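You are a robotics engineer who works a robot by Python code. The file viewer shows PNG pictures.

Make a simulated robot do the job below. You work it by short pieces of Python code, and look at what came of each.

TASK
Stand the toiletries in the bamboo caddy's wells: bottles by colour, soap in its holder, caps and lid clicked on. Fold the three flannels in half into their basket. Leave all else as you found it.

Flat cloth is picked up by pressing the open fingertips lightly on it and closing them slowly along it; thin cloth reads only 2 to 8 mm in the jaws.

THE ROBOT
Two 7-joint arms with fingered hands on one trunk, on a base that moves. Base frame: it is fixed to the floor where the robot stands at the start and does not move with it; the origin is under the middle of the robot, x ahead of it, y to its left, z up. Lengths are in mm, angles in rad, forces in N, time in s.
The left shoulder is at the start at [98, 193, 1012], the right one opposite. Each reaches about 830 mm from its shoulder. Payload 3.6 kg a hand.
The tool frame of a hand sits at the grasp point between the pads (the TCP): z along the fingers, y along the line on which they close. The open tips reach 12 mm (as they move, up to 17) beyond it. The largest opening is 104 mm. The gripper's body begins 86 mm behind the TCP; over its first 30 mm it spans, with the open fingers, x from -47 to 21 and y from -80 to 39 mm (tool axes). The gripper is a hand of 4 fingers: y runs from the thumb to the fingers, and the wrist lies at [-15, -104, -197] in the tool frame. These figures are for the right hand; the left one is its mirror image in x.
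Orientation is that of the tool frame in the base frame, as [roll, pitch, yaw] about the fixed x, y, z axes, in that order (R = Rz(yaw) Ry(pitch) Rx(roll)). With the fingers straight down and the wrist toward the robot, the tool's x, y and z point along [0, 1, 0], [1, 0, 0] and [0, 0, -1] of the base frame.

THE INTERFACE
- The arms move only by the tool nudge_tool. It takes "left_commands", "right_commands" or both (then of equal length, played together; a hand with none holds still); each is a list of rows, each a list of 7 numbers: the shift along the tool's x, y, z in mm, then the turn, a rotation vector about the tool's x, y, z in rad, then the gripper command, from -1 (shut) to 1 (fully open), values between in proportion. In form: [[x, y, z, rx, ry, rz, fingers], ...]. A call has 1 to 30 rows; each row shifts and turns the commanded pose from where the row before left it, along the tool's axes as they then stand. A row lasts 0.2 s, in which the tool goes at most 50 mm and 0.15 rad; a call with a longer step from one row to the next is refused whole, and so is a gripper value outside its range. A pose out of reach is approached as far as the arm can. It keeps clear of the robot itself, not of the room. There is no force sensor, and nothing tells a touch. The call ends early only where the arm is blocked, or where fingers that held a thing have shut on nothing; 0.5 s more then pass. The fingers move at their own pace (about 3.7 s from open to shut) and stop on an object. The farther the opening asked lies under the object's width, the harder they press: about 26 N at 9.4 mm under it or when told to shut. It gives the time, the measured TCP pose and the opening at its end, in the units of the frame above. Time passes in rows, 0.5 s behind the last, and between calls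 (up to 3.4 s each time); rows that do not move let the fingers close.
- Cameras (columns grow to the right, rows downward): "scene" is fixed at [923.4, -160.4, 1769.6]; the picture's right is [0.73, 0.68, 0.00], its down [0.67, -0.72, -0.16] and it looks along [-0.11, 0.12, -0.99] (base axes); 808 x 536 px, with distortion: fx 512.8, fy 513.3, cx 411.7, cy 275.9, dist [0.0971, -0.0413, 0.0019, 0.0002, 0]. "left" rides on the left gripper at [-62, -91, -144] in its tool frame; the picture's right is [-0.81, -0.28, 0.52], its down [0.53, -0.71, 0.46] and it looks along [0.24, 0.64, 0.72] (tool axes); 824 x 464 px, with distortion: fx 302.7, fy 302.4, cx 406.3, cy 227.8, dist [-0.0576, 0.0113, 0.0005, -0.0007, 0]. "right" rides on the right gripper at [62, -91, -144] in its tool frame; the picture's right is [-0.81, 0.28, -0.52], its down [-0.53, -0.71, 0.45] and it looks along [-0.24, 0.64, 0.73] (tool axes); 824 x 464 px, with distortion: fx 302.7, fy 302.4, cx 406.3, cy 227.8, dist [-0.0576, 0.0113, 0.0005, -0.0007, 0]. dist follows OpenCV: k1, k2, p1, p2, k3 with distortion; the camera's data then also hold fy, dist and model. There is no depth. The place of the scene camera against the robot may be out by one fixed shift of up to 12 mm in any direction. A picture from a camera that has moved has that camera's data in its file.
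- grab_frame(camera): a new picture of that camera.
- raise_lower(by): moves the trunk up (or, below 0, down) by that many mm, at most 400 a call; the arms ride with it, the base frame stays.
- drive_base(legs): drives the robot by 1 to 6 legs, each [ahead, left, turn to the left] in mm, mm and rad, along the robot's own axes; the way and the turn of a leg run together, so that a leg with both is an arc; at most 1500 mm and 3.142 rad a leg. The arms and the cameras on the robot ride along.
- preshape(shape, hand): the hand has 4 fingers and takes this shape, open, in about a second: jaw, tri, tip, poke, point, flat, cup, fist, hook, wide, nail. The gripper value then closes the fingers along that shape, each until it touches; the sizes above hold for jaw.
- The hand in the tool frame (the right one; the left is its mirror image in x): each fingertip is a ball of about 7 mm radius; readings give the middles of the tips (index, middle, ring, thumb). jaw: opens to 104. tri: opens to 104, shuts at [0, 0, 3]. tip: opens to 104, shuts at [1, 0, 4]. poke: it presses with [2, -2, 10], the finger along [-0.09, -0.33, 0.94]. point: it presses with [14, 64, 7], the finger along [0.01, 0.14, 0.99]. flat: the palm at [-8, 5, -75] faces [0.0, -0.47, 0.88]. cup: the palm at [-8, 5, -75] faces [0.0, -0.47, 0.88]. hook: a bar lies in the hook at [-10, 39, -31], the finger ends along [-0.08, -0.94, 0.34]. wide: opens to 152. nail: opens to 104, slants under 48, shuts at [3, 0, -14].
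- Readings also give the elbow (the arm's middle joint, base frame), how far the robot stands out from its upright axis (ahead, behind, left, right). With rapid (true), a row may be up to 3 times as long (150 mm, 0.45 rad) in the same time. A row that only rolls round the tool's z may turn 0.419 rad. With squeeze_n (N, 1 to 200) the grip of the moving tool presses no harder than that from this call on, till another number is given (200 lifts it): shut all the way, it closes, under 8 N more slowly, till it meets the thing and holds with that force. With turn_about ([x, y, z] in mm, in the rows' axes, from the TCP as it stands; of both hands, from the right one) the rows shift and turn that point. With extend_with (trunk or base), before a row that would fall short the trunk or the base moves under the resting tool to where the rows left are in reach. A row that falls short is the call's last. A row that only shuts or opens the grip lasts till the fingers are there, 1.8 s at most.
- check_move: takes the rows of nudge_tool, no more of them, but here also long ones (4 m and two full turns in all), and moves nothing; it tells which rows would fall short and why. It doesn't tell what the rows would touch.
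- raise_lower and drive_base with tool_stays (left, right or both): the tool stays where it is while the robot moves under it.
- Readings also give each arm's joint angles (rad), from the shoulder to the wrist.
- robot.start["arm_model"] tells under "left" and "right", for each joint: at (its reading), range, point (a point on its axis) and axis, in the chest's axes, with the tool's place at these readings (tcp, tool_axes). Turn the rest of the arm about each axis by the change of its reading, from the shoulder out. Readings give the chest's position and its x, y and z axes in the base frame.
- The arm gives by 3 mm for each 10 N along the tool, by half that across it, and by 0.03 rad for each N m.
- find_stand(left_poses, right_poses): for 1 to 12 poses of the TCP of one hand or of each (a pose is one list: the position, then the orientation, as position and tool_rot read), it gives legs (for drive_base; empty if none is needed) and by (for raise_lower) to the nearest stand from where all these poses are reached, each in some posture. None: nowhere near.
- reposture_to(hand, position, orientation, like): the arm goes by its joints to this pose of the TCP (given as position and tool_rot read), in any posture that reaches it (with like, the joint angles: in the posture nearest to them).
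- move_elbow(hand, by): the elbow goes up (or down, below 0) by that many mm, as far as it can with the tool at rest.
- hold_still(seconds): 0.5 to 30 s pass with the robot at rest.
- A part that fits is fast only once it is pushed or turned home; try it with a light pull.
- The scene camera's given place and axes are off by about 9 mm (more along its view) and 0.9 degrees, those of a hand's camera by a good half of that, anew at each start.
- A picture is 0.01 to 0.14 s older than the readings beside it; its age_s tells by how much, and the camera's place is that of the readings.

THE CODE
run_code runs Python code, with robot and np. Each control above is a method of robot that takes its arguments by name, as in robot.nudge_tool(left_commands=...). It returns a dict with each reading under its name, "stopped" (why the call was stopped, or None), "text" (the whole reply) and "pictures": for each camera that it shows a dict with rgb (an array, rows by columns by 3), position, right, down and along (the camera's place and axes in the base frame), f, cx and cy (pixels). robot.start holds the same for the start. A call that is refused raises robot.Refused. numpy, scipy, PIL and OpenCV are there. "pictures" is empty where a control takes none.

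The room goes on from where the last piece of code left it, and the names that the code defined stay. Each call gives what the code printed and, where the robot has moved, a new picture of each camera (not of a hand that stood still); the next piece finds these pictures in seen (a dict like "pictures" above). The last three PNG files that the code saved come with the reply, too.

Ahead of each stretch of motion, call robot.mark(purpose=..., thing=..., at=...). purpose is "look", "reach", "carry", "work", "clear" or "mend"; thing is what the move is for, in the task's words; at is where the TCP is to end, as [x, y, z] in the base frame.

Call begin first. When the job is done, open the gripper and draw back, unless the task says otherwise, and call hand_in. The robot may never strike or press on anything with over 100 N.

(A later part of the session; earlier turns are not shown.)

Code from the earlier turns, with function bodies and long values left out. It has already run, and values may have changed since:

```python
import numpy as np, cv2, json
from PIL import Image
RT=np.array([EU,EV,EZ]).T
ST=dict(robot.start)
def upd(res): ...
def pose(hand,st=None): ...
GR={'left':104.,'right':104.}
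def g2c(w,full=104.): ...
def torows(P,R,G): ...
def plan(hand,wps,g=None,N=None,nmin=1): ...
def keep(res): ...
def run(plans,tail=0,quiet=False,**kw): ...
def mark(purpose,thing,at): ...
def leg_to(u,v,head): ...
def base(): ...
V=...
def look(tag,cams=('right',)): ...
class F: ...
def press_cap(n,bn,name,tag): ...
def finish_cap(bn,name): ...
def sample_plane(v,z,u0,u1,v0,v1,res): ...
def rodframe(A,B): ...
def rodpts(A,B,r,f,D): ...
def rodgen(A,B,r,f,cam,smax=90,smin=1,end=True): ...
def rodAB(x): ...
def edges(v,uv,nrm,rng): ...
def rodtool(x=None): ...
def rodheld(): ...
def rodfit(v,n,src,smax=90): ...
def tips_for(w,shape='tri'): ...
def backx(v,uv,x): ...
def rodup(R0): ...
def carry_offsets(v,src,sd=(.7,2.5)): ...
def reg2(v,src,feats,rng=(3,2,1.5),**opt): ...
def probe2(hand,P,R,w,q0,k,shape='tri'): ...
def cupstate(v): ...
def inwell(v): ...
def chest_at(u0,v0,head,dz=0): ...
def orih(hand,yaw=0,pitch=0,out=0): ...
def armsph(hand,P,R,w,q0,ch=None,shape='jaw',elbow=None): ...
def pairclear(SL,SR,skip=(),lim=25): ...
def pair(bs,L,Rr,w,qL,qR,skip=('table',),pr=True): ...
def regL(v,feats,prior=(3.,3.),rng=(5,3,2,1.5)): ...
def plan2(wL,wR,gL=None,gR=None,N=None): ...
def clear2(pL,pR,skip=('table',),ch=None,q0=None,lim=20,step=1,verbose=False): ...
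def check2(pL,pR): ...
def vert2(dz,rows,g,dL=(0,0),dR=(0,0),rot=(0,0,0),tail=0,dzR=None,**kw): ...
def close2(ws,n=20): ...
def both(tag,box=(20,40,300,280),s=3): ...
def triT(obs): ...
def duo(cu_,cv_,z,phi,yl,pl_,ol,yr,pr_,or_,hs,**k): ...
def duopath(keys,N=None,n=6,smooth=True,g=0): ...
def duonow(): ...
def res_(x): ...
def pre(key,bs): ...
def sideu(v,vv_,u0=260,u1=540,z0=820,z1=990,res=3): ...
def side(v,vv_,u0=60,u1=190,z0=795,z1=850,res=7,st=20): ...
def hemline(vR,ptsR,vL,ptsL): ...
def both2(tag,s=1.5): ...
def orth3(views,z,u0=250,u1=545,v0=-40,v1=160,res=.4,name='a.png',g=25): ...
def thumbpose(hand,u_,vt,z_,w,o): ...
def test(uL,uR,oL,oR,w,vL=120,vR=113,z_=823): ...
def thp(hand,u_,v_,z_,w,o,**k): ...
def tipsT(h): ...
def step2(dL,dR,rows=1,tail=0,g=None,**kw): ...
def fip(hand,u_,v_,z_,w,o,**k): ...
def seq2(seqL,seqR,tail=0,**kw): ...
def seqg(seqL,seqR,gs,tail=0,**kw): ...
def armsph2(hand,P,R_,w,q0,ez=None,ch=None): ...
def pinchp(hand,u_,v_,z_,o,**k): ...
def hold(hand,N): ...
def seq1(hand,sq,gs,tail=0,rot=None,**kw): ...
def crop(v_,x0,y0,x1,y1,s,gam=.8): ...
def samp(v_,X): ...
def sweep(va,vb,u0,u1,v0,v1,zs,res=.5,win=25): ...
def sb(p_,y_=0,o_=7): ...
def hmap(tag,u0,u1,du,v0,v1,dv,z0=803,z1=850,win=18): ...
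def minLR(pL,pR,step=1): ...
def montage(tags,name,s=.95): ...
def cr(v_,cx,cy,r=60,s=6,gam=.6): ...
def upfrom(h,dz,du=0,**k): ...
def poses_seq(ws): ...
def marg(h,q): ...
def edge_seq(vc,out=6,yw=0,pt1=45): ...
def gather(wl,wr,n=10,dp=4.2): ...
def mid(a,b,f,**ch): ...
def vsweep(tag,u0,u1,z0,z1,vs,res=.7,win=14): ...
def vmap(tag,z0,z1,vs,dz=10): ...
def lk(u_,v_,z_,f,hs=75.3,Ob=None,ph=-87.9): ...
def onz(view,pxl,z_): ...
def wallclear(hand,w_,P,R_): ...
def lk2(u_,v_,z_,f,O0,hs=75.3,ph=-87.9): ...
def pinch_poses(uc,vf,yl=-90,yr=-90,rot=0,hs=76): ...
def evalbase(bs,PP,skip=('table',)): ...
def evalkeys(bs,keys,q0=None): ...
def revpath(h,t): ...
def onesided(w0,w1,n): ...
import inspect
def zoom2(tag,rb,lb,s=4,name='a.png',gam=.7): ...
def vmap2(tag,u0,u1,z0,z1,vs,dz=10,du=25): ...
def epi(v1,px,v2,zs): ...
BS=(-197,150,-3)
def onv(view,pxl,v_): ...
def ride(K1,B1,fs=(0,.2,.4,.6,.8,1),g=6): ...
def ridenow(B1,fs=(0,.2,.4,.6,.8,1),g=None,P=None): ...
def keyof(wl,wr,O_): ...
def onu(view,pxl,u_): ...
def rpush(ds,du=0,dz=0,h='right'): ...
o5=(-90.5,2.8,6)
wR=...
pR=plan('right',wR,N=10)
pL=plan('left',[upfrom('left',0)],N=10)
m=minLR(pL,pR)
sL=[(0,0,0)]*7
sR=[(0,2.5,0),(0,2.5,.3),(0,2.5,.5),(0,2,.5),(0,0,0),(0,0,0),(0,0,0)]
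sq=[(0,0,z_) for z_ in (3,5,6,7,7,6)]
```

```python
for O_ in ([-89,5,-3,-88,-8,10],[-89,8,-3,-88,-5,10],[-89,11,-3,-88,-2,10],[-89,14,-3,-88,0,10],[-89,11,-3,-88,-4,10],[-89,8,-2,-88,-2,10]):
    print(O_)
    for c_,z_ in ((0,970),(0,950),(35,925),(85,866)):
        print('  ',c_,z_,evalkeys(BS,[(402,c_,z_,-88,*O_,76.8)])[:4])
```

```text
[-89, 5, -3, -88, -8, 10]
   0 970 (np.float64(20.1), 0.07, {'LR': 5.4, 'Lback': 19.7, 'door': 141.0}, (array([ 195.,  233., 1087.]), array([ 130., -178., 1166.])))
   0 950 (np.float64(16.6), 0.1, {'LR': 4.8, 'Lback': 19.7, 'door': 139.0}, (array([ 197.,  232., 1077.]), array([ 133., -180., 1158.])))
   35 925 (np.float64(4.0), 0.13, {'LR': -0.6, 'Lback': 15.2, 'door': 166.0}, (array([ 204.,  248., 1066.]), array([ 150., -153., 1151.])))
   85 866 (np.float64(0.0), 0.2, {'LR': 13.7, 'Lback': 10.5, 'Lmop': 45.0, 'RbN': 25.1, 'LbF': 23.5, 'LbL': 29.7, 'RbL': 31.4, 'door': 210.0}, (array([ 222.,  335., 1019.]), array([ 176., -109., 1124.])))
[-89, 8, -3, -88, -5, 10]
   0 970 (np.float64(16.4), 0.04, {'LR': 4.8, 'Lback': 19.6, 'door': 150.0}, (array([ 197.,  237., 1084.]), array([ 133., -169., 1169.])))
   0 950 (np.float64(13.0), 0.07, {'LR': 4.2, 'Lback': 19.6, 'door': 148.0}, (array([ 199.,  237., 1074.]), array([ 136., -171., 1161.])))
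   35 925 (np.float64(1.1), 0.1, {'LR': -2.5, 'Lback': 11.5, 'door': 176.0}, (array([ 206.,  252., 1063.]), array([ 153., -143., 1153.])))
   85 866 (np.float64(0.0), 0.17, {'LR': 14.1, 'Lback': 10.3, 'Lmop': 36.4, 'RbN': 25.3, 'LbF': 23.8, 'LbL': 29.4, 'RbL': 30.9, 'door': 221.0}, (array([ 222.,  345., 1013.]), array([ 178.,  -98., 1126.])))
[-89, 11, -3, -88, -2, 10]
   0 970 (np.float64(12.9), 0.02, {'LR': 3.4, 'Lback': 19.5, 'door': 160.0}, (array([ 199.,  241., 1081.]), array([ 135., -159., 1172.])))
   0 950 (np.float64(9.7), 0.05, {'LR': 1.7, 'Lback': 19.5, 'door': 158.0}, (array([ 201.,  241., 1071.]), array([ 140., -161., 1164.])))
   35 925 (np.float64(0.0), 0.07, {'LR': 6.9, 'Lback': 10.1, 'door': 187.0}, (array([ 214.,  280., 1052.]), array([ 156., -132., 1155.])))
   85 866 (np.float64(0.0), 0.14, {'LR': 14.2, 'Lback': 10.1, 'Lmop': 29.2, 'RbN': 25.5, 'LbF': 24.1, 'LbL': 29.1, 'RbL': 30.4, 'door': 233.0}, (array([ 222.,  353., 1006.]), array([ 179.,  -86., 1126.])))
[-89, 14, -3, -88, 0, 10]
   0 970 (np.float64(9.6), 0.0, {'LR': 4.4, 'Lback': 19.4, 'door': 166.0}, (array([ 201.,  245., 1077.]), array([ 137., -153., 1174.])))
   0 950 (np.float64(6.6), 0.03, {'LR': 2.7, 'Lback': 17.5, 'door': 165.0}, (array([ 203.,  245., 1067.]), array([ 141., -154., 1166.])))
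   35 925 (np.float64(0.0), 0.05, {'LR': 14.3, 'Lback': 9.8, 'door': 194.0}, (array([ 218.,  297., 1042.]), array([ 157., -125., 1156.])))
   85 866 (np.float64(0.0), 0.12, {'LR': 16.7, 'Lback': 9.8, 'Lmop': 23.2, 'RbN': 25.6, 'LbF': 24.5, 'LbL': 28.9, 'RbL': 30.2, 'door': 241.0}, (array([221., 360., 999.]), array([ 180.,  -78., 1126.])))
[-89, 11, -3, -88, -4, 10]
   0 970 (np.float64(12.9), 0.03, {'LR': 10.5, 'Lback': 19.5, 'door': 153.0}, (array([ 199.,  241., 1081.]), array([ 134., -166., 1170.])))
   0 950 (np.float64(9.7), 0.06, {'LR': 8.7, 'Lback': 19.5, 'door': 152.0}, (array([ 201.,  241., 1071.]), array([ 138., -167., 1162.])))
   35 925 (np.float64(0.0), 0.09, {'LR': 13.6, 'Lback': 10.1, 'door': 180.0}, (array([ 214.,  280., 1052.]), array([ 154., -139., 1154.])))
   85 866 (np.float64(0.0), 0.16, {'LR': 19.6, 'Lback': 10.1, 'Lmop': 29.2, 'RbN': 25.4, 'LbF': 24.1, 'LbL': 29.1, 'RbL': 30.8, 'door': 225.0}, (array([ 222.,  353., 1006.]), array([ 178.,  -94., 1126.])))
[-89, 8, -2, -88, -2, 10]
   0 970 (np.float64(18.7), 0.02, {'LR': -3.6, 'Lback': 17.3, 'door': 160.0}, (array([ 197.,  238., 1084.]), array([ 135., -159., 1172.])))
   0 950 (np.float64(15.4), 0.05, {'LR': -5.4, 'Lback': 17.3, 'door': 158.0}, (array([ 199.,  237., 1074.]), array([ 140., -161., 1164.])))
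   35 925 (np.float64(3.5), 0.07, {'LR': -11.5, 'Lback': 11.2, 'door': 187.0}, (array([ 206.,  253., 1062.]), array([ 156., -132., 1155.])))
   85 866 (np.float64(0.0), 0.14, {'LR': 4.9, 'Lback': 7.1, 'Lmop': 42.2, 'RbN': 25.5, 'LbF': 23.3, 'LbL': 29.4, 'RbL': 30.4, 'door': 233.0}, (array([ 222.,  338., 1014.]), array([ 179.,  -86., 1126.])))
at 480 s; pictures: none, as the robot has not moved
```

```python
def scan(bs,Oa,Oz,show=True):
    out=[]
    for c_,z_,f in ((5,972,0),(0,955,0),(35,925,.4),(85,866,1)):
        r_=evalkeys(bs,[(402,c_,z_,-88,*(np.array(Oa)*(1-f)+np.array(Oz)*f),76.8)]);out.append((float(r_[0]),r_[1],r_[2]['LR'],r_[2].get('Lback',99),r_[2].get('Lmop',99),r_[2]['door'],float(r_[4][3])))
    print(bs,Oa,out)
for bs in [(-195,120,-3),(-195,100,-3),(-195,130,-8),(-195,110,-8),(-195,140,-12),(-195,120,-12),(-195,150,-16)]:
    scan(bs,[-89,8,-3,-88,-6,10],[-89,5,-3,-88,-8,10])
print({k:v_ for k,v_ in ST.items() if 'stand' in k or 'out' in k or 'chest' in k})
```

```text
(-195, 120, -3) [-89, 8, -3, -88, -6, 10] [(7.0, 0.04, 4.3, 18.4, 99, 146.0, 0.19), (5.1, 0.07, 3.8, 16.2, 99, 140.0, 0.19), (0.0, 0.11, 13.1, 10.3, 99, 166.0, 0.5), (0.0, 0.19, 14.0, 10.5, 44.2, 207.0, 0.74)]
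(-195, 100, -3) [-89, 8, -3, -88, -6, 10] [(2.9, 0.04, 1.5, 13.6, 99, 143.0, 0.19), (0.8, 0.06, 1.1, 11.2, 99, 137.0, 0.2), (0.0, 0.11, 14.0, 10.3, 99, 164.0, 0.58), (0.0, 0.19, 12.9, 10.5, 48.9, 206.0, 0.78)]
(-195, 130, -8) [-89, 8, -3, -88, -6, 10] [(0.0, 0.06, 18.7, 10.3, 99, 154.0, 0.48), (0.0, 0.09, 20.7, 10.3, 99, 148.0, 0.53), (0.0, 0.13, 22.7, 10.4, 99, 173.0, 0.74), (0.0, 0.2, 20.7, 10.5, 17.9, 213.0, 0.91)]
(-195, 110, -8) [-89, 8, -3, -88, -6, 10] [(0.0, 0.06, 20.4, 10.3, 99, 151.0, 0.59), (0.0, 0.08, 22.0, 10.3, 99, 145.0, 0.63), (0.0, 0.12, 22.4, 10.4, 99, 171.0, 0.79), (0.0, 0.2, 19.2, 10.5, 23.8, 212.0, 0.94)]
(-195, 140, -12) [-89, 8, -3, -88, -6, 10] [(0.0, 0.09, 26.5, 10.3, 99, 162.0, 0.67), (0.0, 0.11, 27.8, 10.3, 99, 156.0, 0.71), (0.0, 0.15, 28.0, 10.4, 44.0, 180.0, 0.86), (0.0, 0.22, 25.0, 10.5, 1.0, 218.0, 1.01)]
(-195, 120, -12) [-89, 8, -3, -88, -6, 10] [(0.0, 0.08, 26.9, 10.3, 99, 159.0, 0.74), (0.0, 0.1, 28.1, 10.3, 99, 152.0, 0.78), (0.0, 0.14, 27.3, 10.4, 47.0, 177.0, 0.91), (0.0, 0.21, 23.5, 10.5, 7.3, 217.0, 1.04)]
(-195, 150, -16) [-89, 8, -3, -88, -6, 10] [(0.0, 0.11, 32.0, 10.3, 99, 171.0, 0.8), (0.0, 0.13, 33.0, 10.3, 99, 165.0, 0.83), (0.0, 0.16, 32.3, 10.4, 29.2, 188.0, 0.97), (0.0, 0.23, 28.7, 10.5, -13.0, 225.0, 1.1)]
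{'stands out': [750.0, 290.0, 350.0, 350.0], 'chest position': [409.6, -29.7, 1025.2], 'chest axes': [[0.7697, -0.2029, -0.6052], [0.2549, 0.967, 0.0], [0.5852, -0.1543, 0.796]], "left joints allow a turn about the tool's z of": [0.524, -1.222], "right joints allow a turn about the tool's z of": [4.363, -1.745]}
at 480 s; pictures: none, as the robot has not moved
```

```python
BS2=(-203,114,-8.5);Oa=[-89,8,-3,-88,-3,10];Ob=[-89,5,-3,-88,-6,10]
scan(BS2,Oa,Ob)
K2=(398,22,978,-88,*Oa,76.8);k2=pre(K2,BS2);print(np.round(k2,1))
c0,ph0,hs0=duonow();k0=(*c0,ph0,-90.5,2,6,-90.5,2.8,6,hs0)
ks=[k0,mid(k0,k2,.05,i2=885),mid(k0,k2,.3,i2=930),mid(k0,k2,.7,i2=965),k2]
pl=duopath(ks,N=17);clear2(*pl,lim=50,verbose=True,step=4);m=minLR(*pl);print(m)
ws=ridenow(BS2,fs=np.linspace(0,1,7),g=6,P=[(pl[0][0][-1],pl[0][1][-1]),(pl[1][0][-1],pl[1][1][-1])]);print(leg_to(*BS2))
```

```text
(-203, 114, -8.5) [-89, 8, -3, -88, -3, 10] [(0.0, 0.04, 7.1, 10.3, 99, 166.0, 0.44), (0.0, 0.07, 9.4, 10.3, 99, 160.0, 0.5), (0.0, 0.1, 12.4, 10.4, 99, 184.0, 0.71), (0.0, 0.18, 11.9, 10.5, 32.4, 223.0, 0.87)]
[ 135.7 -214.6  978.  -119.2 -120.2    8.    -3.  -119.2   -3.    10.    76.8]
largest step 12.8 0.07
0 [ 211. -247.  854.] [ 2.18  0.37 -1.38  1.03  1.72 -1.06 -0.26] [ 153.  137. 1008.] | [  56. -252.  849.] [ 2.62  0.38 -1.97  1.82 -1.84  1.63 -0.82] [-219. -282. 1120.]
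4 [ 211. -247.  879.] [ 2.23  0.35 -1.36  1.    1.74 -1.11 -0.27] [ 152.  134. 1021.] | [  56. -250.  876.] [ 2.67  0.37 -1.94  1.81 -1.79  1.67 -0.84] [-222. -277. 1133.]
8 [ 212. -247.  916.] [ 2.28  0.32 -1.33  0.93  1.78 -1.19 -0.38] [ 147.  125. 1039.] | [  56. -238.  915.] [ 2.72  0.34 -1.88  1.76 -1.7   1.75 -0.82] [-219. -266. 1151.]
12 [ 211. -248.  953.] [ 2.33  0.26 -1.27  0.79  1.85 -1.29 -0.61] [ 137.  111. 1056.] | [  60. -213.  953.] [ 2.77  0.26 -1.82  1.65 -1.56  1.85 -0.71] [-206. -244. 1169.]
16 [ 205. -249.  979.] [ 2.37  0.18 -1.19  0.6   1.92 -1.42 -0.94] [ 122.   91. 1070.] | [  69. -177.  979.] [ 2.8   0.13 -1.78  1.51 -1.42  1.96 -0.5 ] [-183. -213. 1179.]
17 [ 205. -249.  980.] [ 2.37  0.17 -1.19  0.58  1.93 -1.43 -0.97] [ 120.   89. 1071.] | [  70. -174.  981.] [ 2.8   0.12 -1.78  1.49 -1.41  1.96 -0.48] [-180. -210. 1180.]
rows 17 clear {'LR': (10.5, 17)} ikerr [0. 0.] 
  qL [ 2.37  0.17 -1.19  0.58  1.93 -1.43 -0.97] [ 120.   89. 1071.] qR [ 2.8   0.12 -1.78  1.49 -1.41  1.96 -0.48] [-180. -210. 1180.]
10.5
[-331.  176.  -40.] [[205.0, -249.0, 980.0], [70.0, -174.0, 981.0]] (np.float64(0.0), 0.02, {'LR': 10.5, 'door': 107.0}, (array([ 121.,   90., 1075.]), array([-179., -212., 1176.])))
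[-312.  161.  -35.] [[259.0, -213.0, 980.0], [118.0, -151.0, 981.0]] (np.float64(0.0), 0.02, {'LR': 10.5, 'door': 107.0}, (array([ 145.,  117., 1075.]), array([-126., -212., 1176.])))
[-292.  147.  -29.] [[311.0, -173.0, 980.0], [165.0, -124.0, 981.0]] (np.float64(0.0), 0.02, {'LR': 10.5, 'door': 112.0}, (array([ 167.,  145., 1075.]), array([ -73., -207., 1176.])))
[-271.  136.  -24.] [[359.0, -129.0, 980.0], [209.0, -93.0, 981.0]] (np.float64(0.0), 0.02, {'LR': 10.5, 'door': 122.0}, (array([ 186.,  175., 1075.]), array([ -20., -197., 1176.])))
[-249.  127.  -19.] [[402.0, -80.0, 980.0], [249.0, -58.0, 981.0]] (np.float64(0.0), 0.02, {'LR': 10.5, 'door': 137.0}, (array([ 203.,  207., 1075.]), array([  31., -182., 1176.])))
[-226.  119.  -14.] [[441.0, -27.0, 980.0], [287.0, -19.0, 981.0]] (np.float64(0.0), 0.02, {'LR': 10.5, 'Lback': 36.3, 'door': 156.0}, (array([ 217.,  241., 1075.]), array([  80., -163., 1176.])))
[-203.  114.   -9.] [[475.0, 29.0, 980.0], [321.0, 23.0, 981.0]] (np.float64(0.0), 0.02, {'LR': 10.5, 'Lback': 14.3, 'door': 180.0}, (array([ 227.,  275., 1075.]), array([ 128., -139., 1176.])))
[143.37487402878367, -4.117490090356957, 0.5448565630635991]
at 480 s; pictures: none, as the robot has not moved
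```

```python
Oa=[-89,8,-3,-88,-6,10];Ob=[-89,5,-3,-88,-7,10]
K2=(388,48,982,-88,*Oa,76.8);k2=pre(K2,BS2);print(np.round(k2,1))
ks=[k0,mid(k0,k2,.05,i2=885),mid(k0,k2,.3,i2=932),mid(k0,k2,.7,i2=968),k2]
pl=duopath(ks,N=16);clear2(*pl,lim=50);m=minLR(*pl);print(m)
ws=ridenow(BS2,fs=(.4,.5,.6,1),g=6,P=[(pl[0][0][-1],pl[0][1][-1]),(pl[1][0][-1],pl[1][1][-1])])
if m>5:
    mark('carry','purple flannel',pl[1][0][-1])
    run({'left':pl[0],'right':pl[1]},squeeze_n=20)
    look('zt6',('left','right','scene'));zoom2('zt6',(30,30,460,440),(370,60,820,440),2.0);print(duonow())
```

```text
[ 140.6 -187.2  982.  -119.2 -120.2    8.    -3.  -119.2   -6.    10.    76.8]
largest step 15.9 0.071
rows 16 clear {'LR': (12.5, 7)} ikerr [0. 0.] 
  qL [ 2.35  0.3  -1.18  0.77  1.94 -1.43 -0.9 ] [ 142.  122. 1064.] qR [ 2.81  0.09 -1.74  1.48 -1.36  1.95 -0.44] [-175. -202. 1182.]
12.5
[-284.  143.  -27.] [[329.0, -128.0, 984.0], [182.0, -84.0, 985.0]] (np.float64(0.0), 0.03, {'LR': 23.5, 'door': 125.0}, (array([ 189.,  195., 1069.]), array([ -48., -194., 1177.])))
[-271.  136.  -24.] [[356.0, -101.0, 984.0], [206.0, -65.0, 985.0]] (np.float64(0.0), 0.03, {'LR': 23.5, 'door': 131.0}, (array([ 198.,  214., 1069.]), array([ -17., -188., 1177.])))
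[-258.  130.  -21.] [[381.0, -72.0, 984.0], [229.0, -45.0, 985.0]] (np.float64(0.0), 0.03, {'LR': 23.5, 'door': 140.0}, (array([ 206.,  233., 1069.]), array([  13., -179., 1177.])))
[-203.  114.   -9.] [[465.0, 55.0, 984.0], [311.0, 48.0, 985.0]] (np.float64(0.0), 0.03, {'LR': 23.5, 'Lback': 24.3, 'door': 190.0}, (array([ 228.,  315., 1069.]), array([ 128., -129., 1177.])))
left rows 16 err [-0.01 -0.23  0.62] [-0.17 -0.07  0.18]
right rows 16 err [0.13 0.3  0.  ] [-0.23 -0.17  0.19]
t 483.3 stopped: None
left T [ 209.5 -221.5  985.1] w 6.6 elbowT [ 142.  122. 1063.] q [2.346, 0.3, -1.171, 0.777, 1.929, -1.429, -0.895]
   tips [[-5.2, 12.1, 3.7], [11.4, 10.0, 2.9], [27.0, 6.1, 0.2], [-2.0, -3.7, 1.2]]
right T [  74.7 -146.3  985.3] w 3.7 elbowT [-175. -203. 1182.] q [2.801, 0.093, -1.733, 1.489, -1.372, 1.957, -0.436]
   tips [[5.6, 10.9, 4.5], [-10.6, 8.6, 3.2], [-28.6, 3.6, 0.7], [-0.4, -4.2, 1.3]]
   TEXT ["left joints allow a turn about the tool's z of: [0.175, -0.698]", "right joints allow a turn about the tool's z of: [3.665, -2.443]"]
(array([ 140.68, -187.15,  982.32]), np.float64(-119.41838630752486), np.float64(76.86323810437284))
at 484 s; pictures: scene, right, left, a.png
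```

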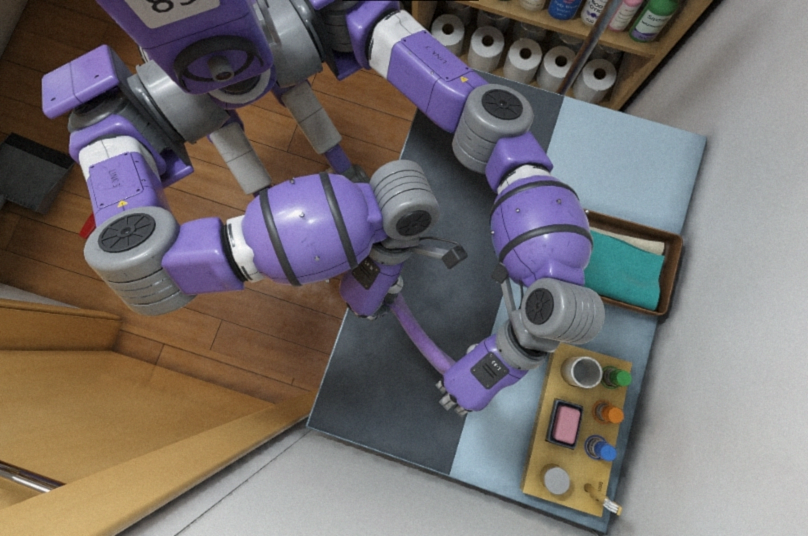

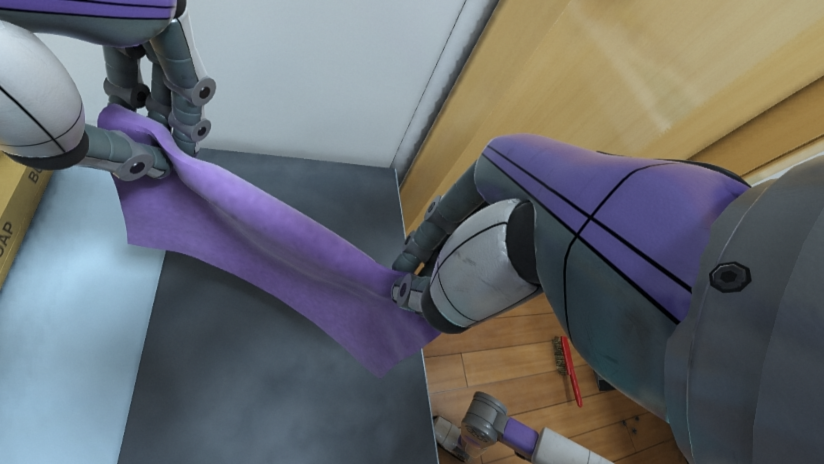

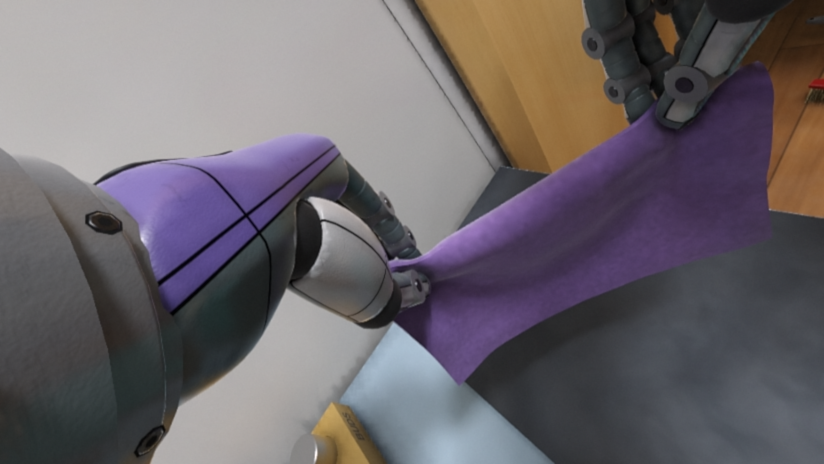

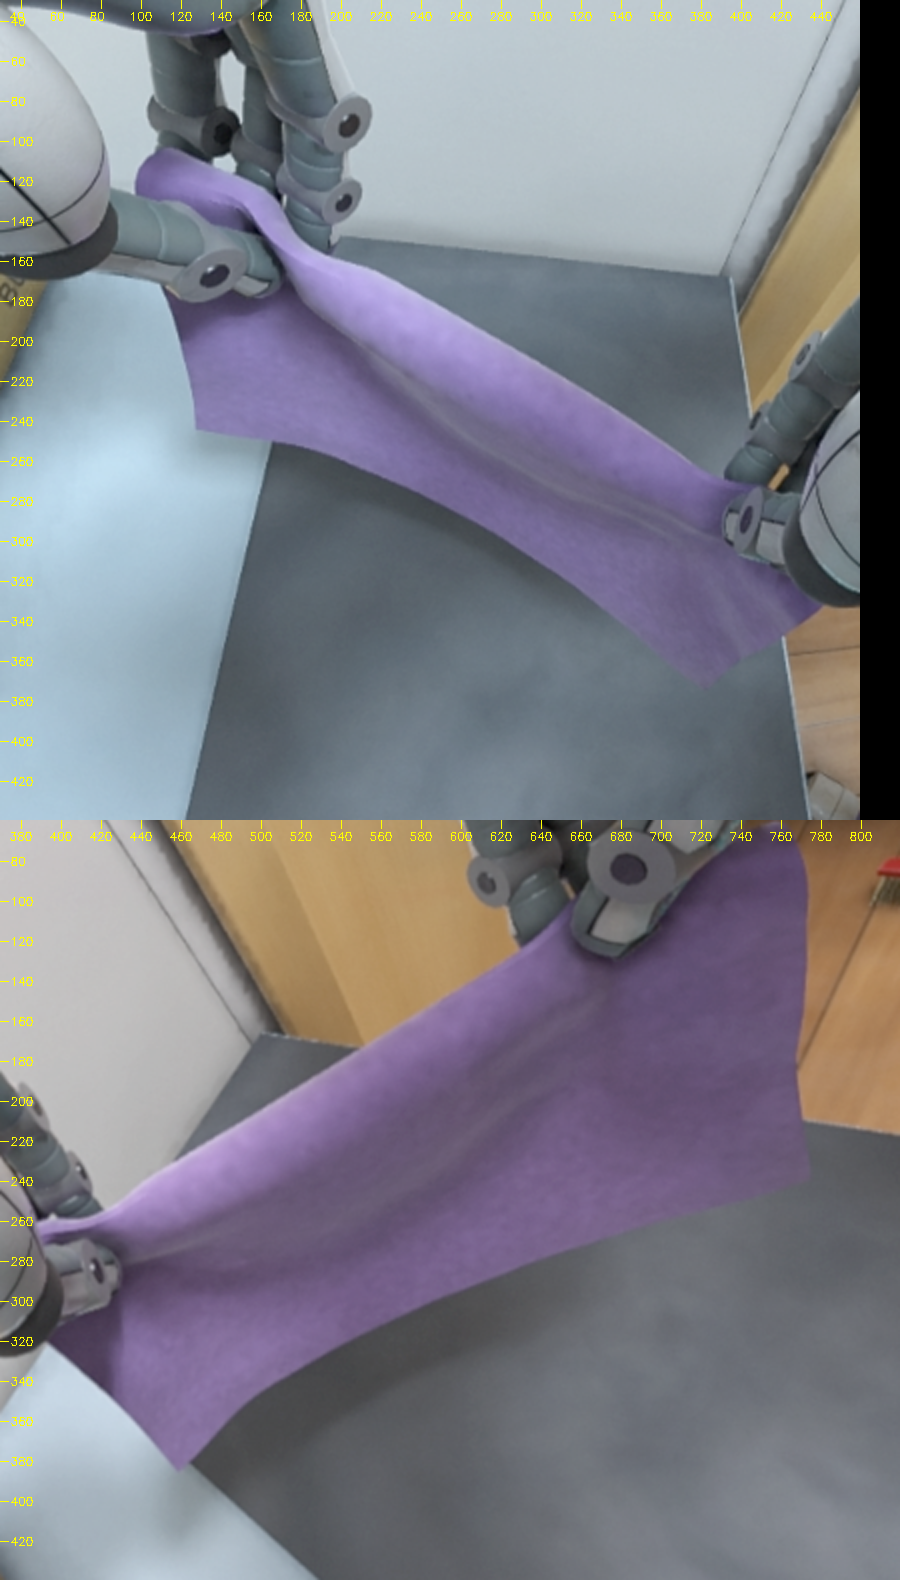

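```python
def rel(X):
    c_,ph,hs=duonow();a=np.radians(ph+90);d=np.array(X)-c_
    return np.array([d[0]*np.cos(a)+d[1]*np.sin(a),-d[0]*np.sin(a)+d[1]*np.cos(a),d[2]]).round(1)
for ob in ([('R_zt6',(127,244)),('L_zt6',(460,384))],[('R_zt6',(381,375)),('L_zt6',(774,239))]):
    X,e=triT(ob);print(X,rel(X),e)
ims=[]
for t in ('zt4','zt5','zt6'):
    ims.append(np.concatenate([cv2.resize((255*(V['R_'+t][1]['rgb'][230:340,350:460]/255.)**.6).astype(np.uint8),None,fx=4,fy=4,interpolation=cv2.INTER_CUBIC),cv2.resize((255*(V['L_'+t][1]['rgb'][(60 if t=='zt6' else 90):(170 if t=='zt6' else 200),600:710]/255.)**.6).astype(np.uint8),None,fx=4,fy=4,interpolation=cv2.INTER_CUBIC)],0))
Image.fromarray(np.concatenate(ims,1)).save('a.png')
Image.fromarray(cv2.resize(V['S_zt6'][1]['rgb'][250:430,330:510],None,fx=5,fy=5,interpolation=cv2.INTER_CUBIC)).save('b.png')
```

```text
[ 243.8 -198.1  917.2] [ 95.2  41.1 -65.1] [array([-0.2, -0.8]), array([0.8, 0.4])]
[  66.5 -101.5  875.3] [-106.7   38.2 -107. ] [array([0.1, 1.1]), array([-2. , -0.5])]
at 484 s; pictures: a.png, b.png
```

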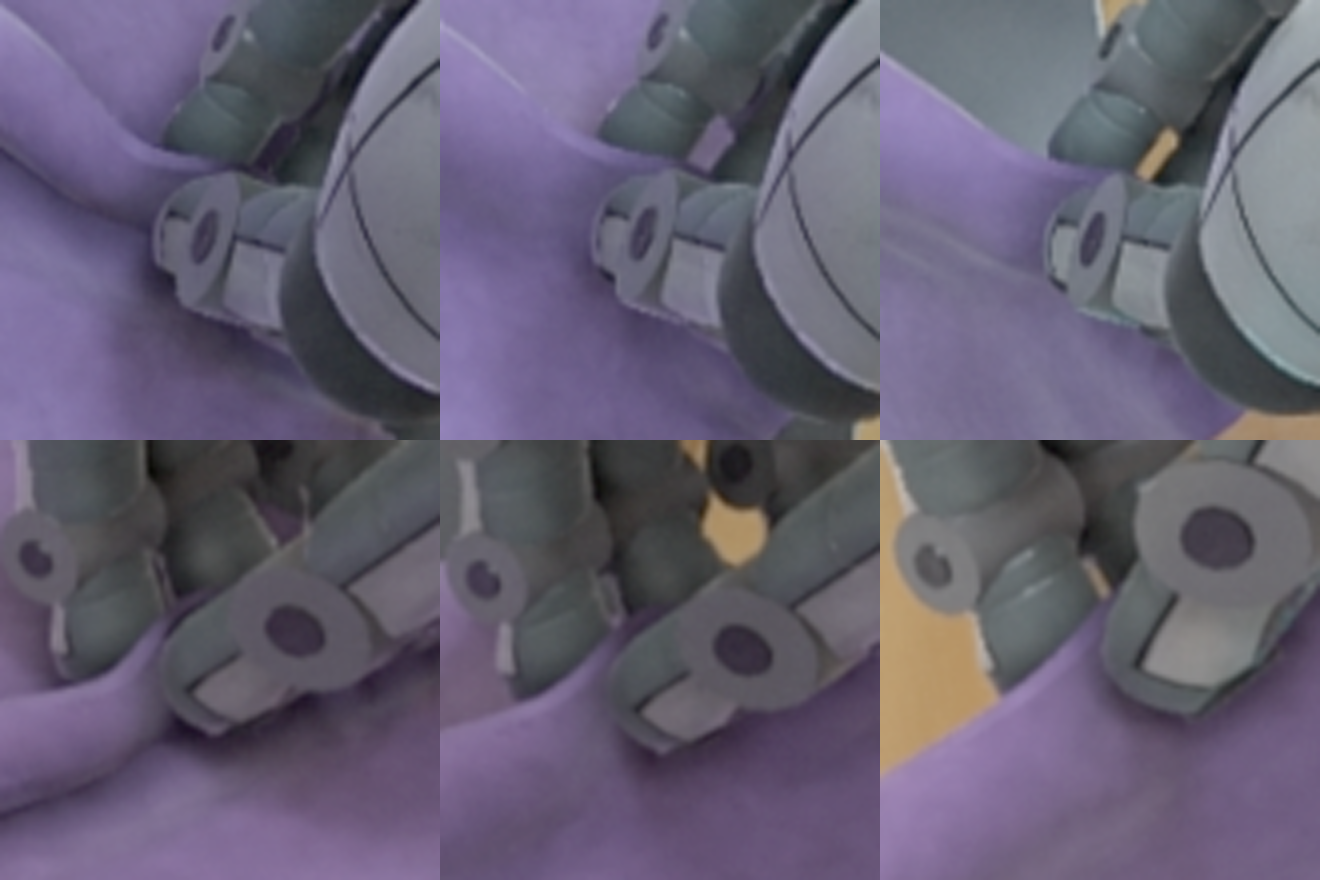

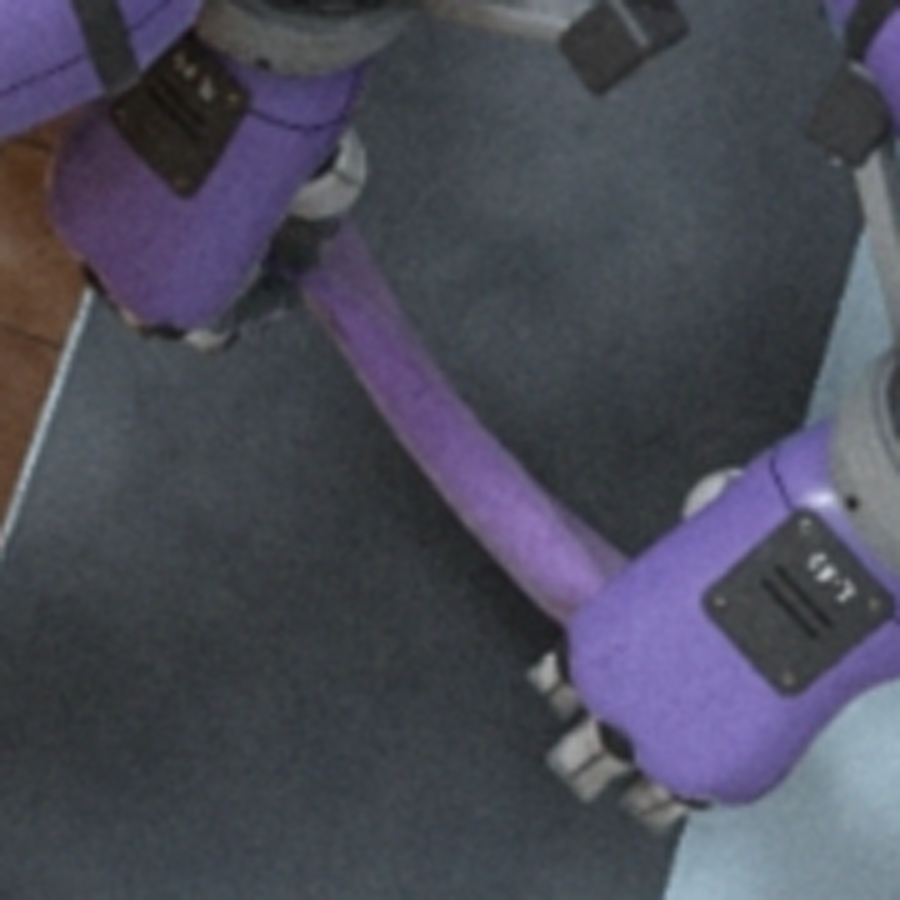

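```python
mark('carry','purple flannel',duo(*K2)[1]['p'])
res=upd(robot.drive_base(legs=[leg_to(*BS2)]));keep(res);print(res['stopped'],base(),duonow(),ST['left_grip_width'],ST['right_grip_width'])
look('zt7',('left','right','scene'))
```

```text
None (array([-201.7,  118.9]), np.float64(-8.55)) (array([388.18,  45.45, 982.42]), np.float64(-88.26570267515767), np.float64(76.90024973425928)) 6.6 3.6
at 488 s; pictures: scene, right, left
```

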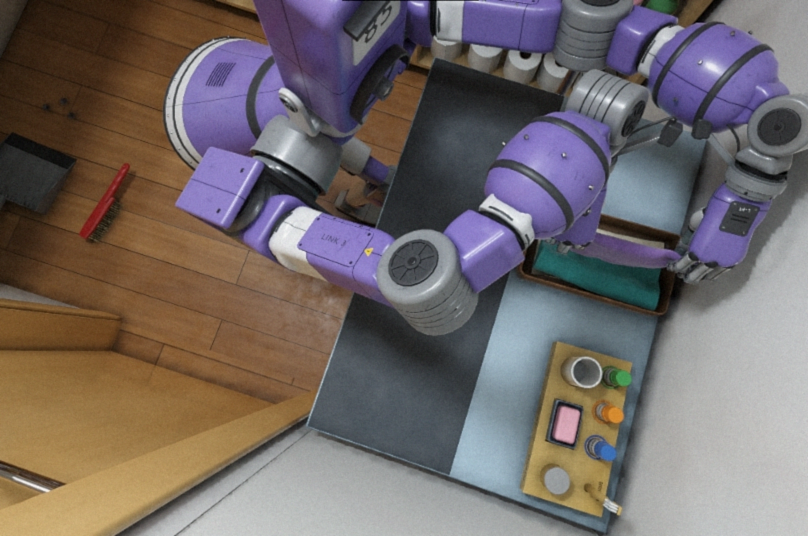

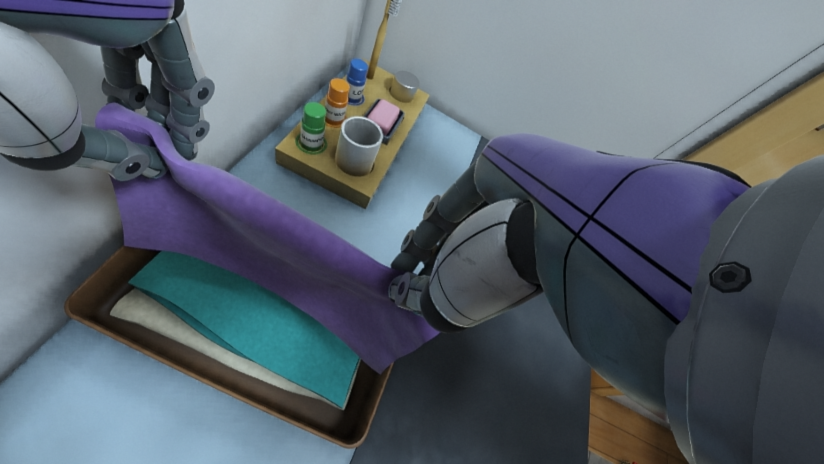

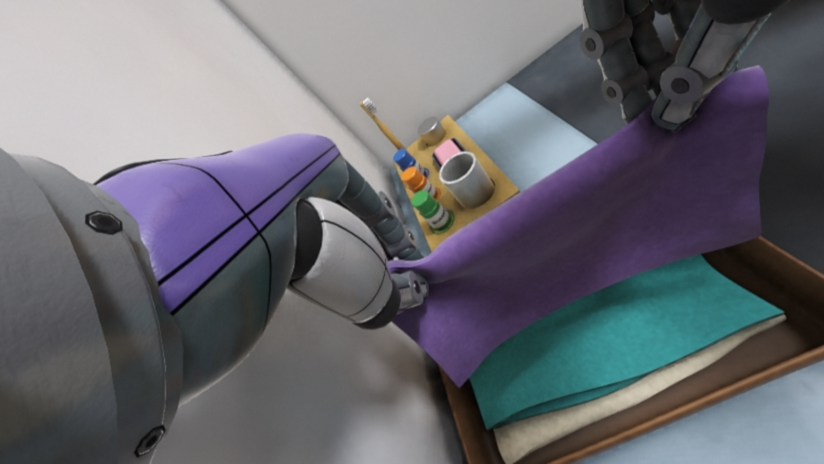

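```python
look('zt8',('left','right','scene'));zoom2('zt8',(60,80,460,420),(380,60,820,420),2.3)
Image.fromarray(cv2.resize(V['S_zt8'][1]['rgb'][190:330,530:740],None,fx=6,fy=6,interpolation=cv2.INTER_CUBIC)).save('b.png')
```

```text
at 488 s; pictures: a.png, b.png
```

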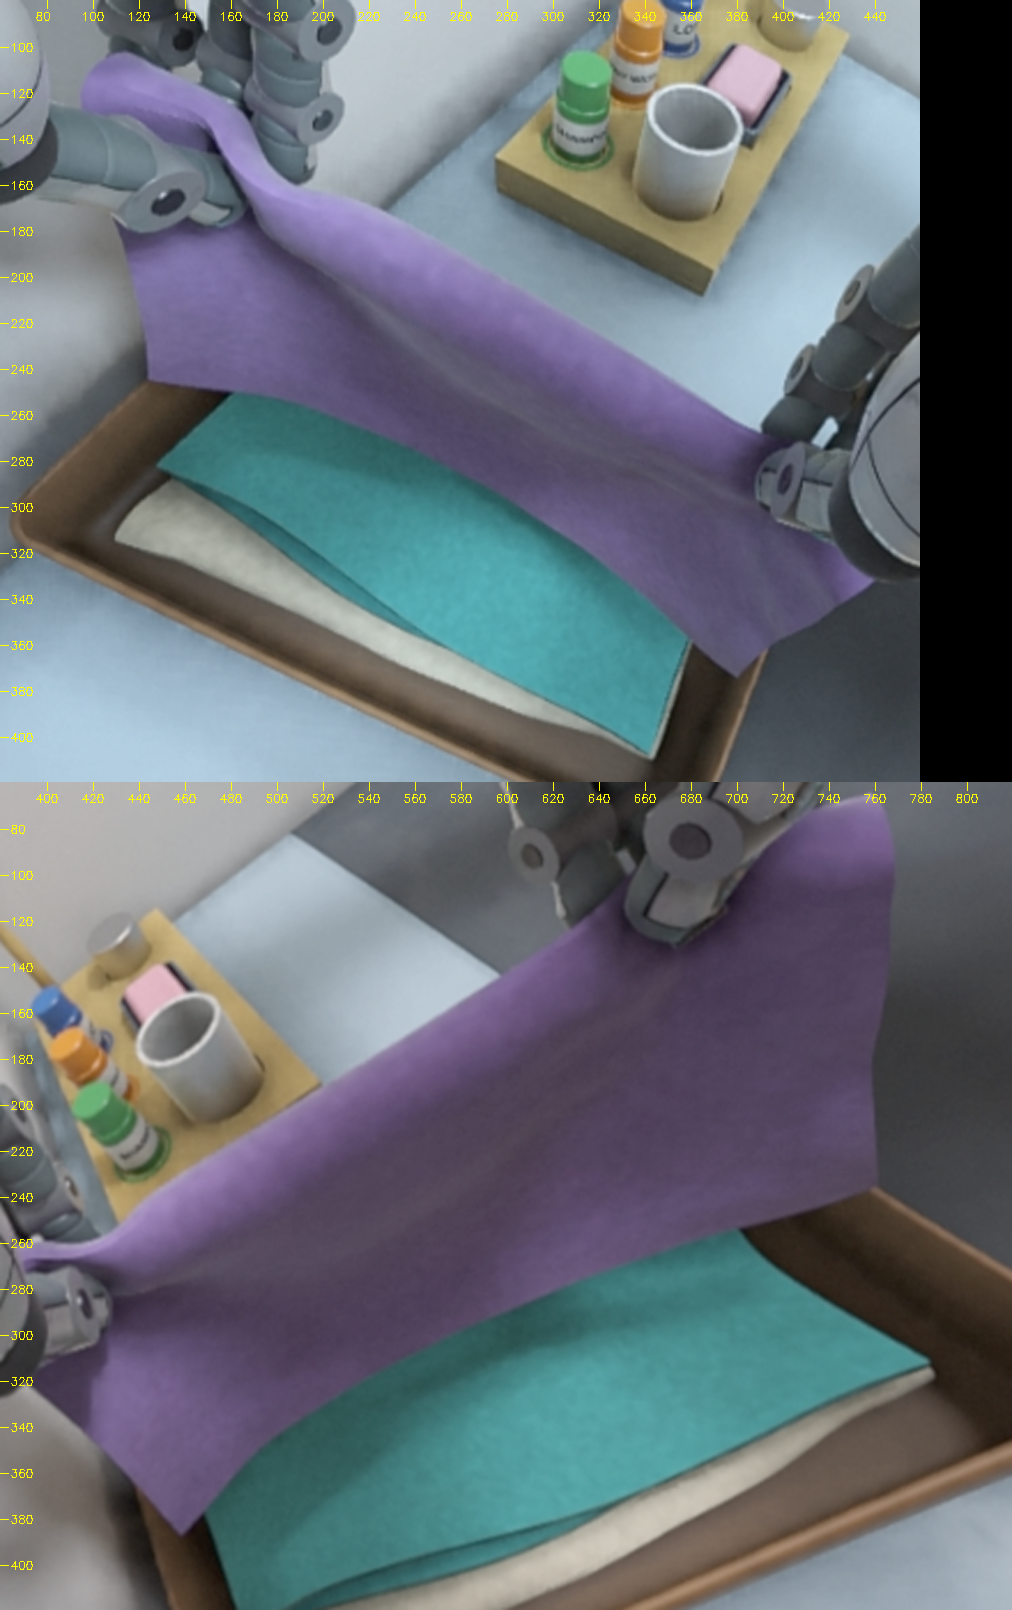

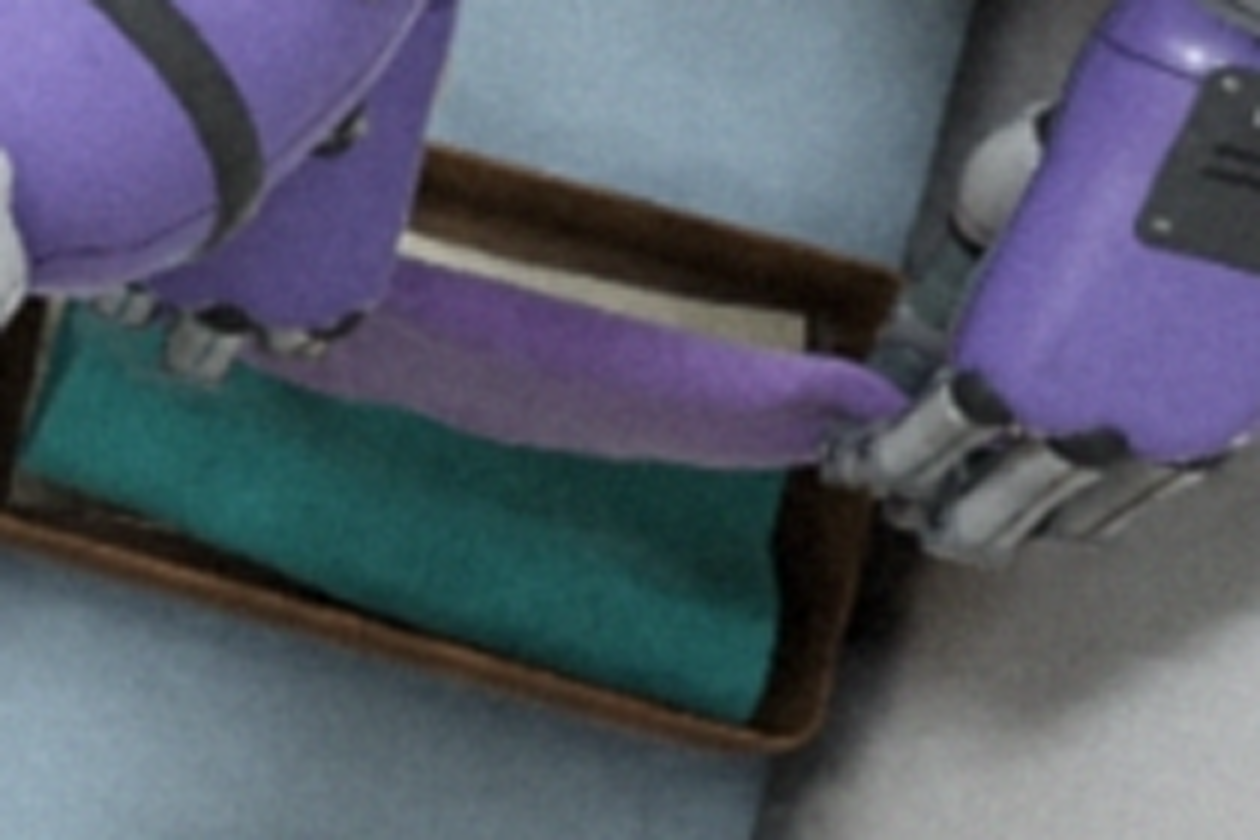

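```python
for ob in ([('R_zt8',(124,245)),('L_zt8',(459,387))],[('R_zt8',(380,375)),('L_zt8',(762,236))]):
    X,e=triT(ob);print(X,rel(X),e)
for px in [(730,247),(680,260),(620,283),(560,310),(510,337),(480,362)]:
    print('thumbside',px,[rel(onz('L_zt8',px,z_)).tolist() for z_ in (875,885,895,905)])
for px in [(570,250),(585,256),(600,259),(612,264),(630,266),(650,268),(665,267)]:
    print('fingerside',px,[rel(onz('S_zt8',px,z_)).tolist() for z_ in (880,890,900,910)])
vmap2('zt8',300,480,885,975,np.arange(30,110,1.),du=20)
```

```text
[486.3  89.8 913.7] [ 99.4  41.4 -68.7] [array([0., 0.]), array([-0., -0.])]
[284.2  79.7 878. ] [-102.9   37.4 -104.4] [array([-0.1, -1.1]), array([2. , 0.4])]
thumbside (730, 247) [[-87.9, 32.2, -107.4], [-83.5, 35.7, -97.4], [-79.0, 39.1, -87.4], [-74.6, 42.5, -77.4]]
thumbside (680, 260) [[-62.7, 24.1, -107.4], [-59.3, 27.9, -97.4], [-55.9, 31.7, -87.4], [-52.6, 35.4, -77.4]]
thumbside (620, 283) [[-25.0, 17.4, -107.4], [-23.2, 21.5, -97.4], [-21.4, 25.5, -87.4], [-19.7, 29.7, -77.4]]
thumbside (560, 310) [[19.1, 12.9, -107.4], [19.0, 17.1, -97.4], [18.9, 21.4, -87.4], [18.8, 25.6, -77.4]]
thumbside (510, 337) [[61.7, 12.1, -107.4], [59.7, 16.3, -97.4], [57.8, 20.6, -87.4], [55.9, 25.0, -77.4]]
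thumbside (480, 362) [[92.0, 17.9, -107.4], [88.8, 21.9, -97.4], [85.5, 26.0, -87.4], [82.3, 30.0, -77.4]]
fingerside (570, 250) [[-50.3, 0.7, -102.4], [-52.7, -2.2, -92.4], [-55.2, -5.0, -82.4], [-57.5, -7.8, -72.4]]
fingerside (585, 256) [[-23.5, -2.4, -102.4], [-26.3, -5.3, -92.4], [-28.9, -8.1, -82.4], [-31.7, -10.8, -72.4]]
fingerside (600, 259) [[1.9, -0.5, -102.4], [-1.2, -3.3, -92.4], [-4.2, -6.1, -82.4], [-7.3, -8.9, -72.4]]
fingerside (612, 264) [[23.0, -3.2, -102.4], [19.7, -6.1, -92.4], [16.5, -8.9, -82.4], [13.3, -11.7, -72.4]]
fingerside (630, 266) [[52.5, 1.8, -102.4], [48.8, -1.0, -92.4], [45.2, -3.9, -82.4], [41.6, -6.7, -72.4]]
fingerside (650, 268) [[84.8, 7.7, -102.4], [80.8, 4.8, -92.4], [76.9, 1.9, -82.4], [72.9, -1.1, -72.4]]
fingerside (665, 267) [[108.1, 16.3, -102.4], [103.8, 13.3, -92.4], [99.6, 10.3, -82.4], [95.3, 7.3, -72.4]]
        480    460    440    420    400    380    360    340    320    300
 975   74/6   75/6   93/5   58/7   60/6   59/5   58/5   57/7   95/6   64/6
 965   74/5   64/5   57/4   57/5   91/4   73/4   58/4   56/7   95/7  102/6
 955   65/7  109/7   55/4   55/5   91/3   57/4   57/5   55/5   95/7  103/5
 945   57/7   65/6   53/6   54/5   55/5   55/5   56/6   54/5   95/6  103/6
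 935   35/5   65/6   55/4   54/4   54/5   54/4   54/4   43/5   95/5  103/6
 925   81/6   63/5   62/5   54/5   54/5   69/3   83/5   41/5   58/4  105/4
 915   81/7   73/5   64/6   55/5   55/4   54/4   54/6   41/4   81/4   72/5
 905   80/6   76/6   72/5   65/5   59/4   60/4   58/3   60/5   45/4   71/6
 895   78/3  109/5   72/3  101/4  109/5   60/4   66/7   65/5   72/4   71/5
 885   60/5   96/5   45/4   69/3  101/5   65/6   66/6   93/5   96/3   78/4
at 488 s; pictures: none, as the robot has not moved
```

```python
src=inspect.getsource(duopath).replace('def duopath(','def duopath12(').replace('2,2,2,2,2,2,1.])','2,2,2,2,2,2,1.,.5])').replace('duo(*k)','duo12(*k)')
def duo12(*k):
    t=k[11];a,b_=duo(*k[:10],np.sqrt(k[10]**2-t*t/4));a['p']=a['p']-[0,0,t/2];b_['p']=b_['p']+[0,0,t/2];return a,b_
exec(src)
def lk3(u_,v_,z_,f,t,ph=-88,hs=76.8): return (*lk2(u_,v_,z_,f,Oa,hs,ph),t)
def tiltnow(): return pose('right')[0][2]+pose('right')[1][2]@[0,3.5,3]-pose('left')[0][2]-pose('left')[1][2]@[0,3.5,3]
c0,ph0,hs0=duonow()
ks=[lk3(*c0,0,tiltnow(),ph0,hs0),lk3(397,5,972,0,8),lk3(402,-19,957,0,14),lk3(403,-16,946,0,14),lk3(403,8,941,0,14),lk3(403,38,936,.1,14)]
pl=duopath12(ks,N=20);clear2(*pl,lim=30,verbose=True,step=4);m=minLR(*pl);print(m)
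r_=robot.check_move(left_commands=torows(*pl[0]),right_commands=torows(*pl[1]));print(r_['text'][:200])
```

```text
largest step 10.4 0.001
0 [465.  52. 985.] [ 2.35  0.3  -1.17  0.77  1.93 -1.43 -0.9 ] [ 230.  312. 1063.] | [311.  46. 985.] [ 2.8   0.09 -1.73  1.49 -1.37  1.96 -0.44] [ 125. -130. 1182.]
4 [469.  32. 980.] [ 2.35  0.23 -1.18  0.69  1.92 -1.42 -0.92] [ 231.  290. 1065.] | [315.  26. 984.] [ 2.8   0.15 -1.75  1.52 -1.39  1.95 -0.47] [ 123. -147. 1180.]
8 [475.   0. 965.] [ 2.35  0.11 -1.19  0.53  1.91 -1.4  -0.98] [ 228.  252. 1066.] | [322.  -6. 976.] [ 2.79  0.23 -1.77  1.57 -1.43  1.93 -0.5 ] [ 119. -172. 1175.]
12 [479.  -8. 940.] [ 2.31  0.09 -1.19  0.51  1.91 -1.36 -1.01] [ 229.  246. 1054.] | [326. -14. 955.] [ 2.75  0.25 -1.79  1.6  -1.46  1.89 -0.49] [ 123. -180. 1165.]
16 [479.  25. 935.] [ 2.28  0.21 -1.19  0.67  1.91 -1.36 -0.97] [ 234.  284. 1043.] | [326.  19. 949.] [ 2.74  0.16 -1.78  1.54 -1.44  1.89 -0.45] [ 132. -153. 1163.]
20 [479.  45. 932.] [ 2.26  0.27 -1.19  0.73  1.91 -1.37 -0.97] [ 234.  302. 1038.] | [326.  38. 946.] [ 2.73  0.11 -1.78  1.51 -1.43  1.9  -0.43] [ 136. -136. 1161.]
rows 20 clear {'LR': (21.6, 12), 'Lback': (9.6, 12)} ikerr [0. 0.] 
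  qL [ 2.26  0.27 -1.19  0.73  1.91 -1.37 -0.97] [ 234.  302. 1038.] qR [ 2.73  0.11 -1.78  1.51 -1.43  1.9  -0.43] [ 136. -136. 1161.]
20.2
every row is in reach
left fingertips at the last pose, as now bent (base frame): [[1122.0, 197.0, 929.0], [1137.0, 206.0, 931.0], [1149.0, 217.0, 934.0], [1120.0, 214.0, 930.0]]
right fingertips at t
at 488 s; pictures: scene
```

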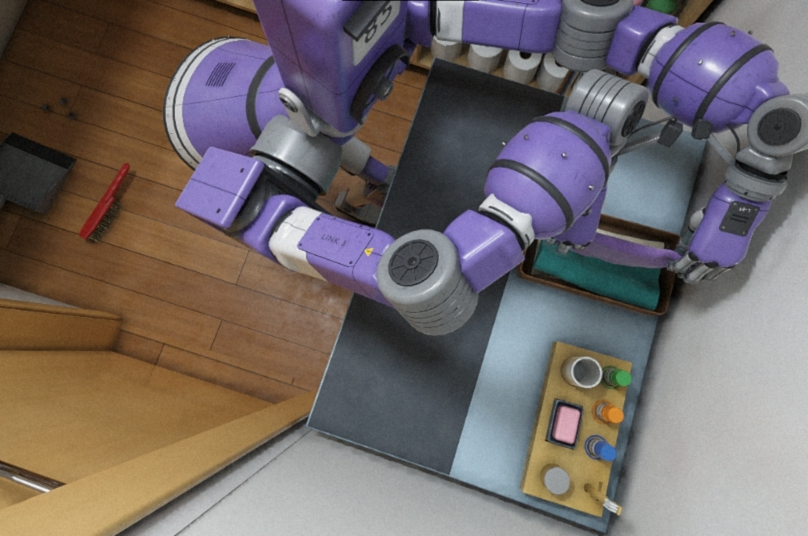

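```python
mark('work','purple flannel',pl[1][0][-1])
run({'left':pl[0],'right':pl[1]},squeeze_n=20)
look('zs1',('left','right','scene'));zoom2('zs1',(60,80,460,420),(380,60,820,420),2.3);print(duonow())
Image.fromarray(cv2.resize(V['S_zs1'][1]['rgb'][190:330,530:740],None,fx=6,fy=6,interpolation=cv2.INTER_CUBIC)).save('b.png')
```

```text
left rows 20 err [-0.16  0.24  0.2 ] [ 0.1   0.02 -0.09]
right rows 20 err [-0.11  0.05 -0.4 ] [-0.21 -0.26 -0.05]
t 493.4 stopped: None
left T [479.1  44.8 931.7] w 6.6 elbowT [ 234.  303. 1039.] q [2.267, 0.274, -1.196, 0.733, 1.915, -1.368, -0.969]
   tips [[-5.6, 12.2, 3.8], [11.4, 10.0, 2.9], [27.0, 6.1, 0.2], [-0.5, -4.2, 0.8]]
right T [325.8  38.5 945.9] w 3.2 elbowT [ 138. -137. 1158.] q [2.719, 0.108, -1.763, 1.513, -1.449, 1.909, -0.422]
   tips [[6.9, 11.0, 5.9], [-11.4, 8.2, 2.7], [-28.6, 3.6, 0.7], [2.1, -3.9, 0.5]]
   TEXT ["left joints allow a turn about the tool's z of: [0.175, -0.698]", "right joints allow a turn about the tool's z of: [3.665, -2.443]"]
(array([402.87,  38.14, 935.9 ]), np.float64(-87.92295251427863), np.float64(76.45248736418591))
at 494 s; pictures: scene, right, left, a.png, b.png
```

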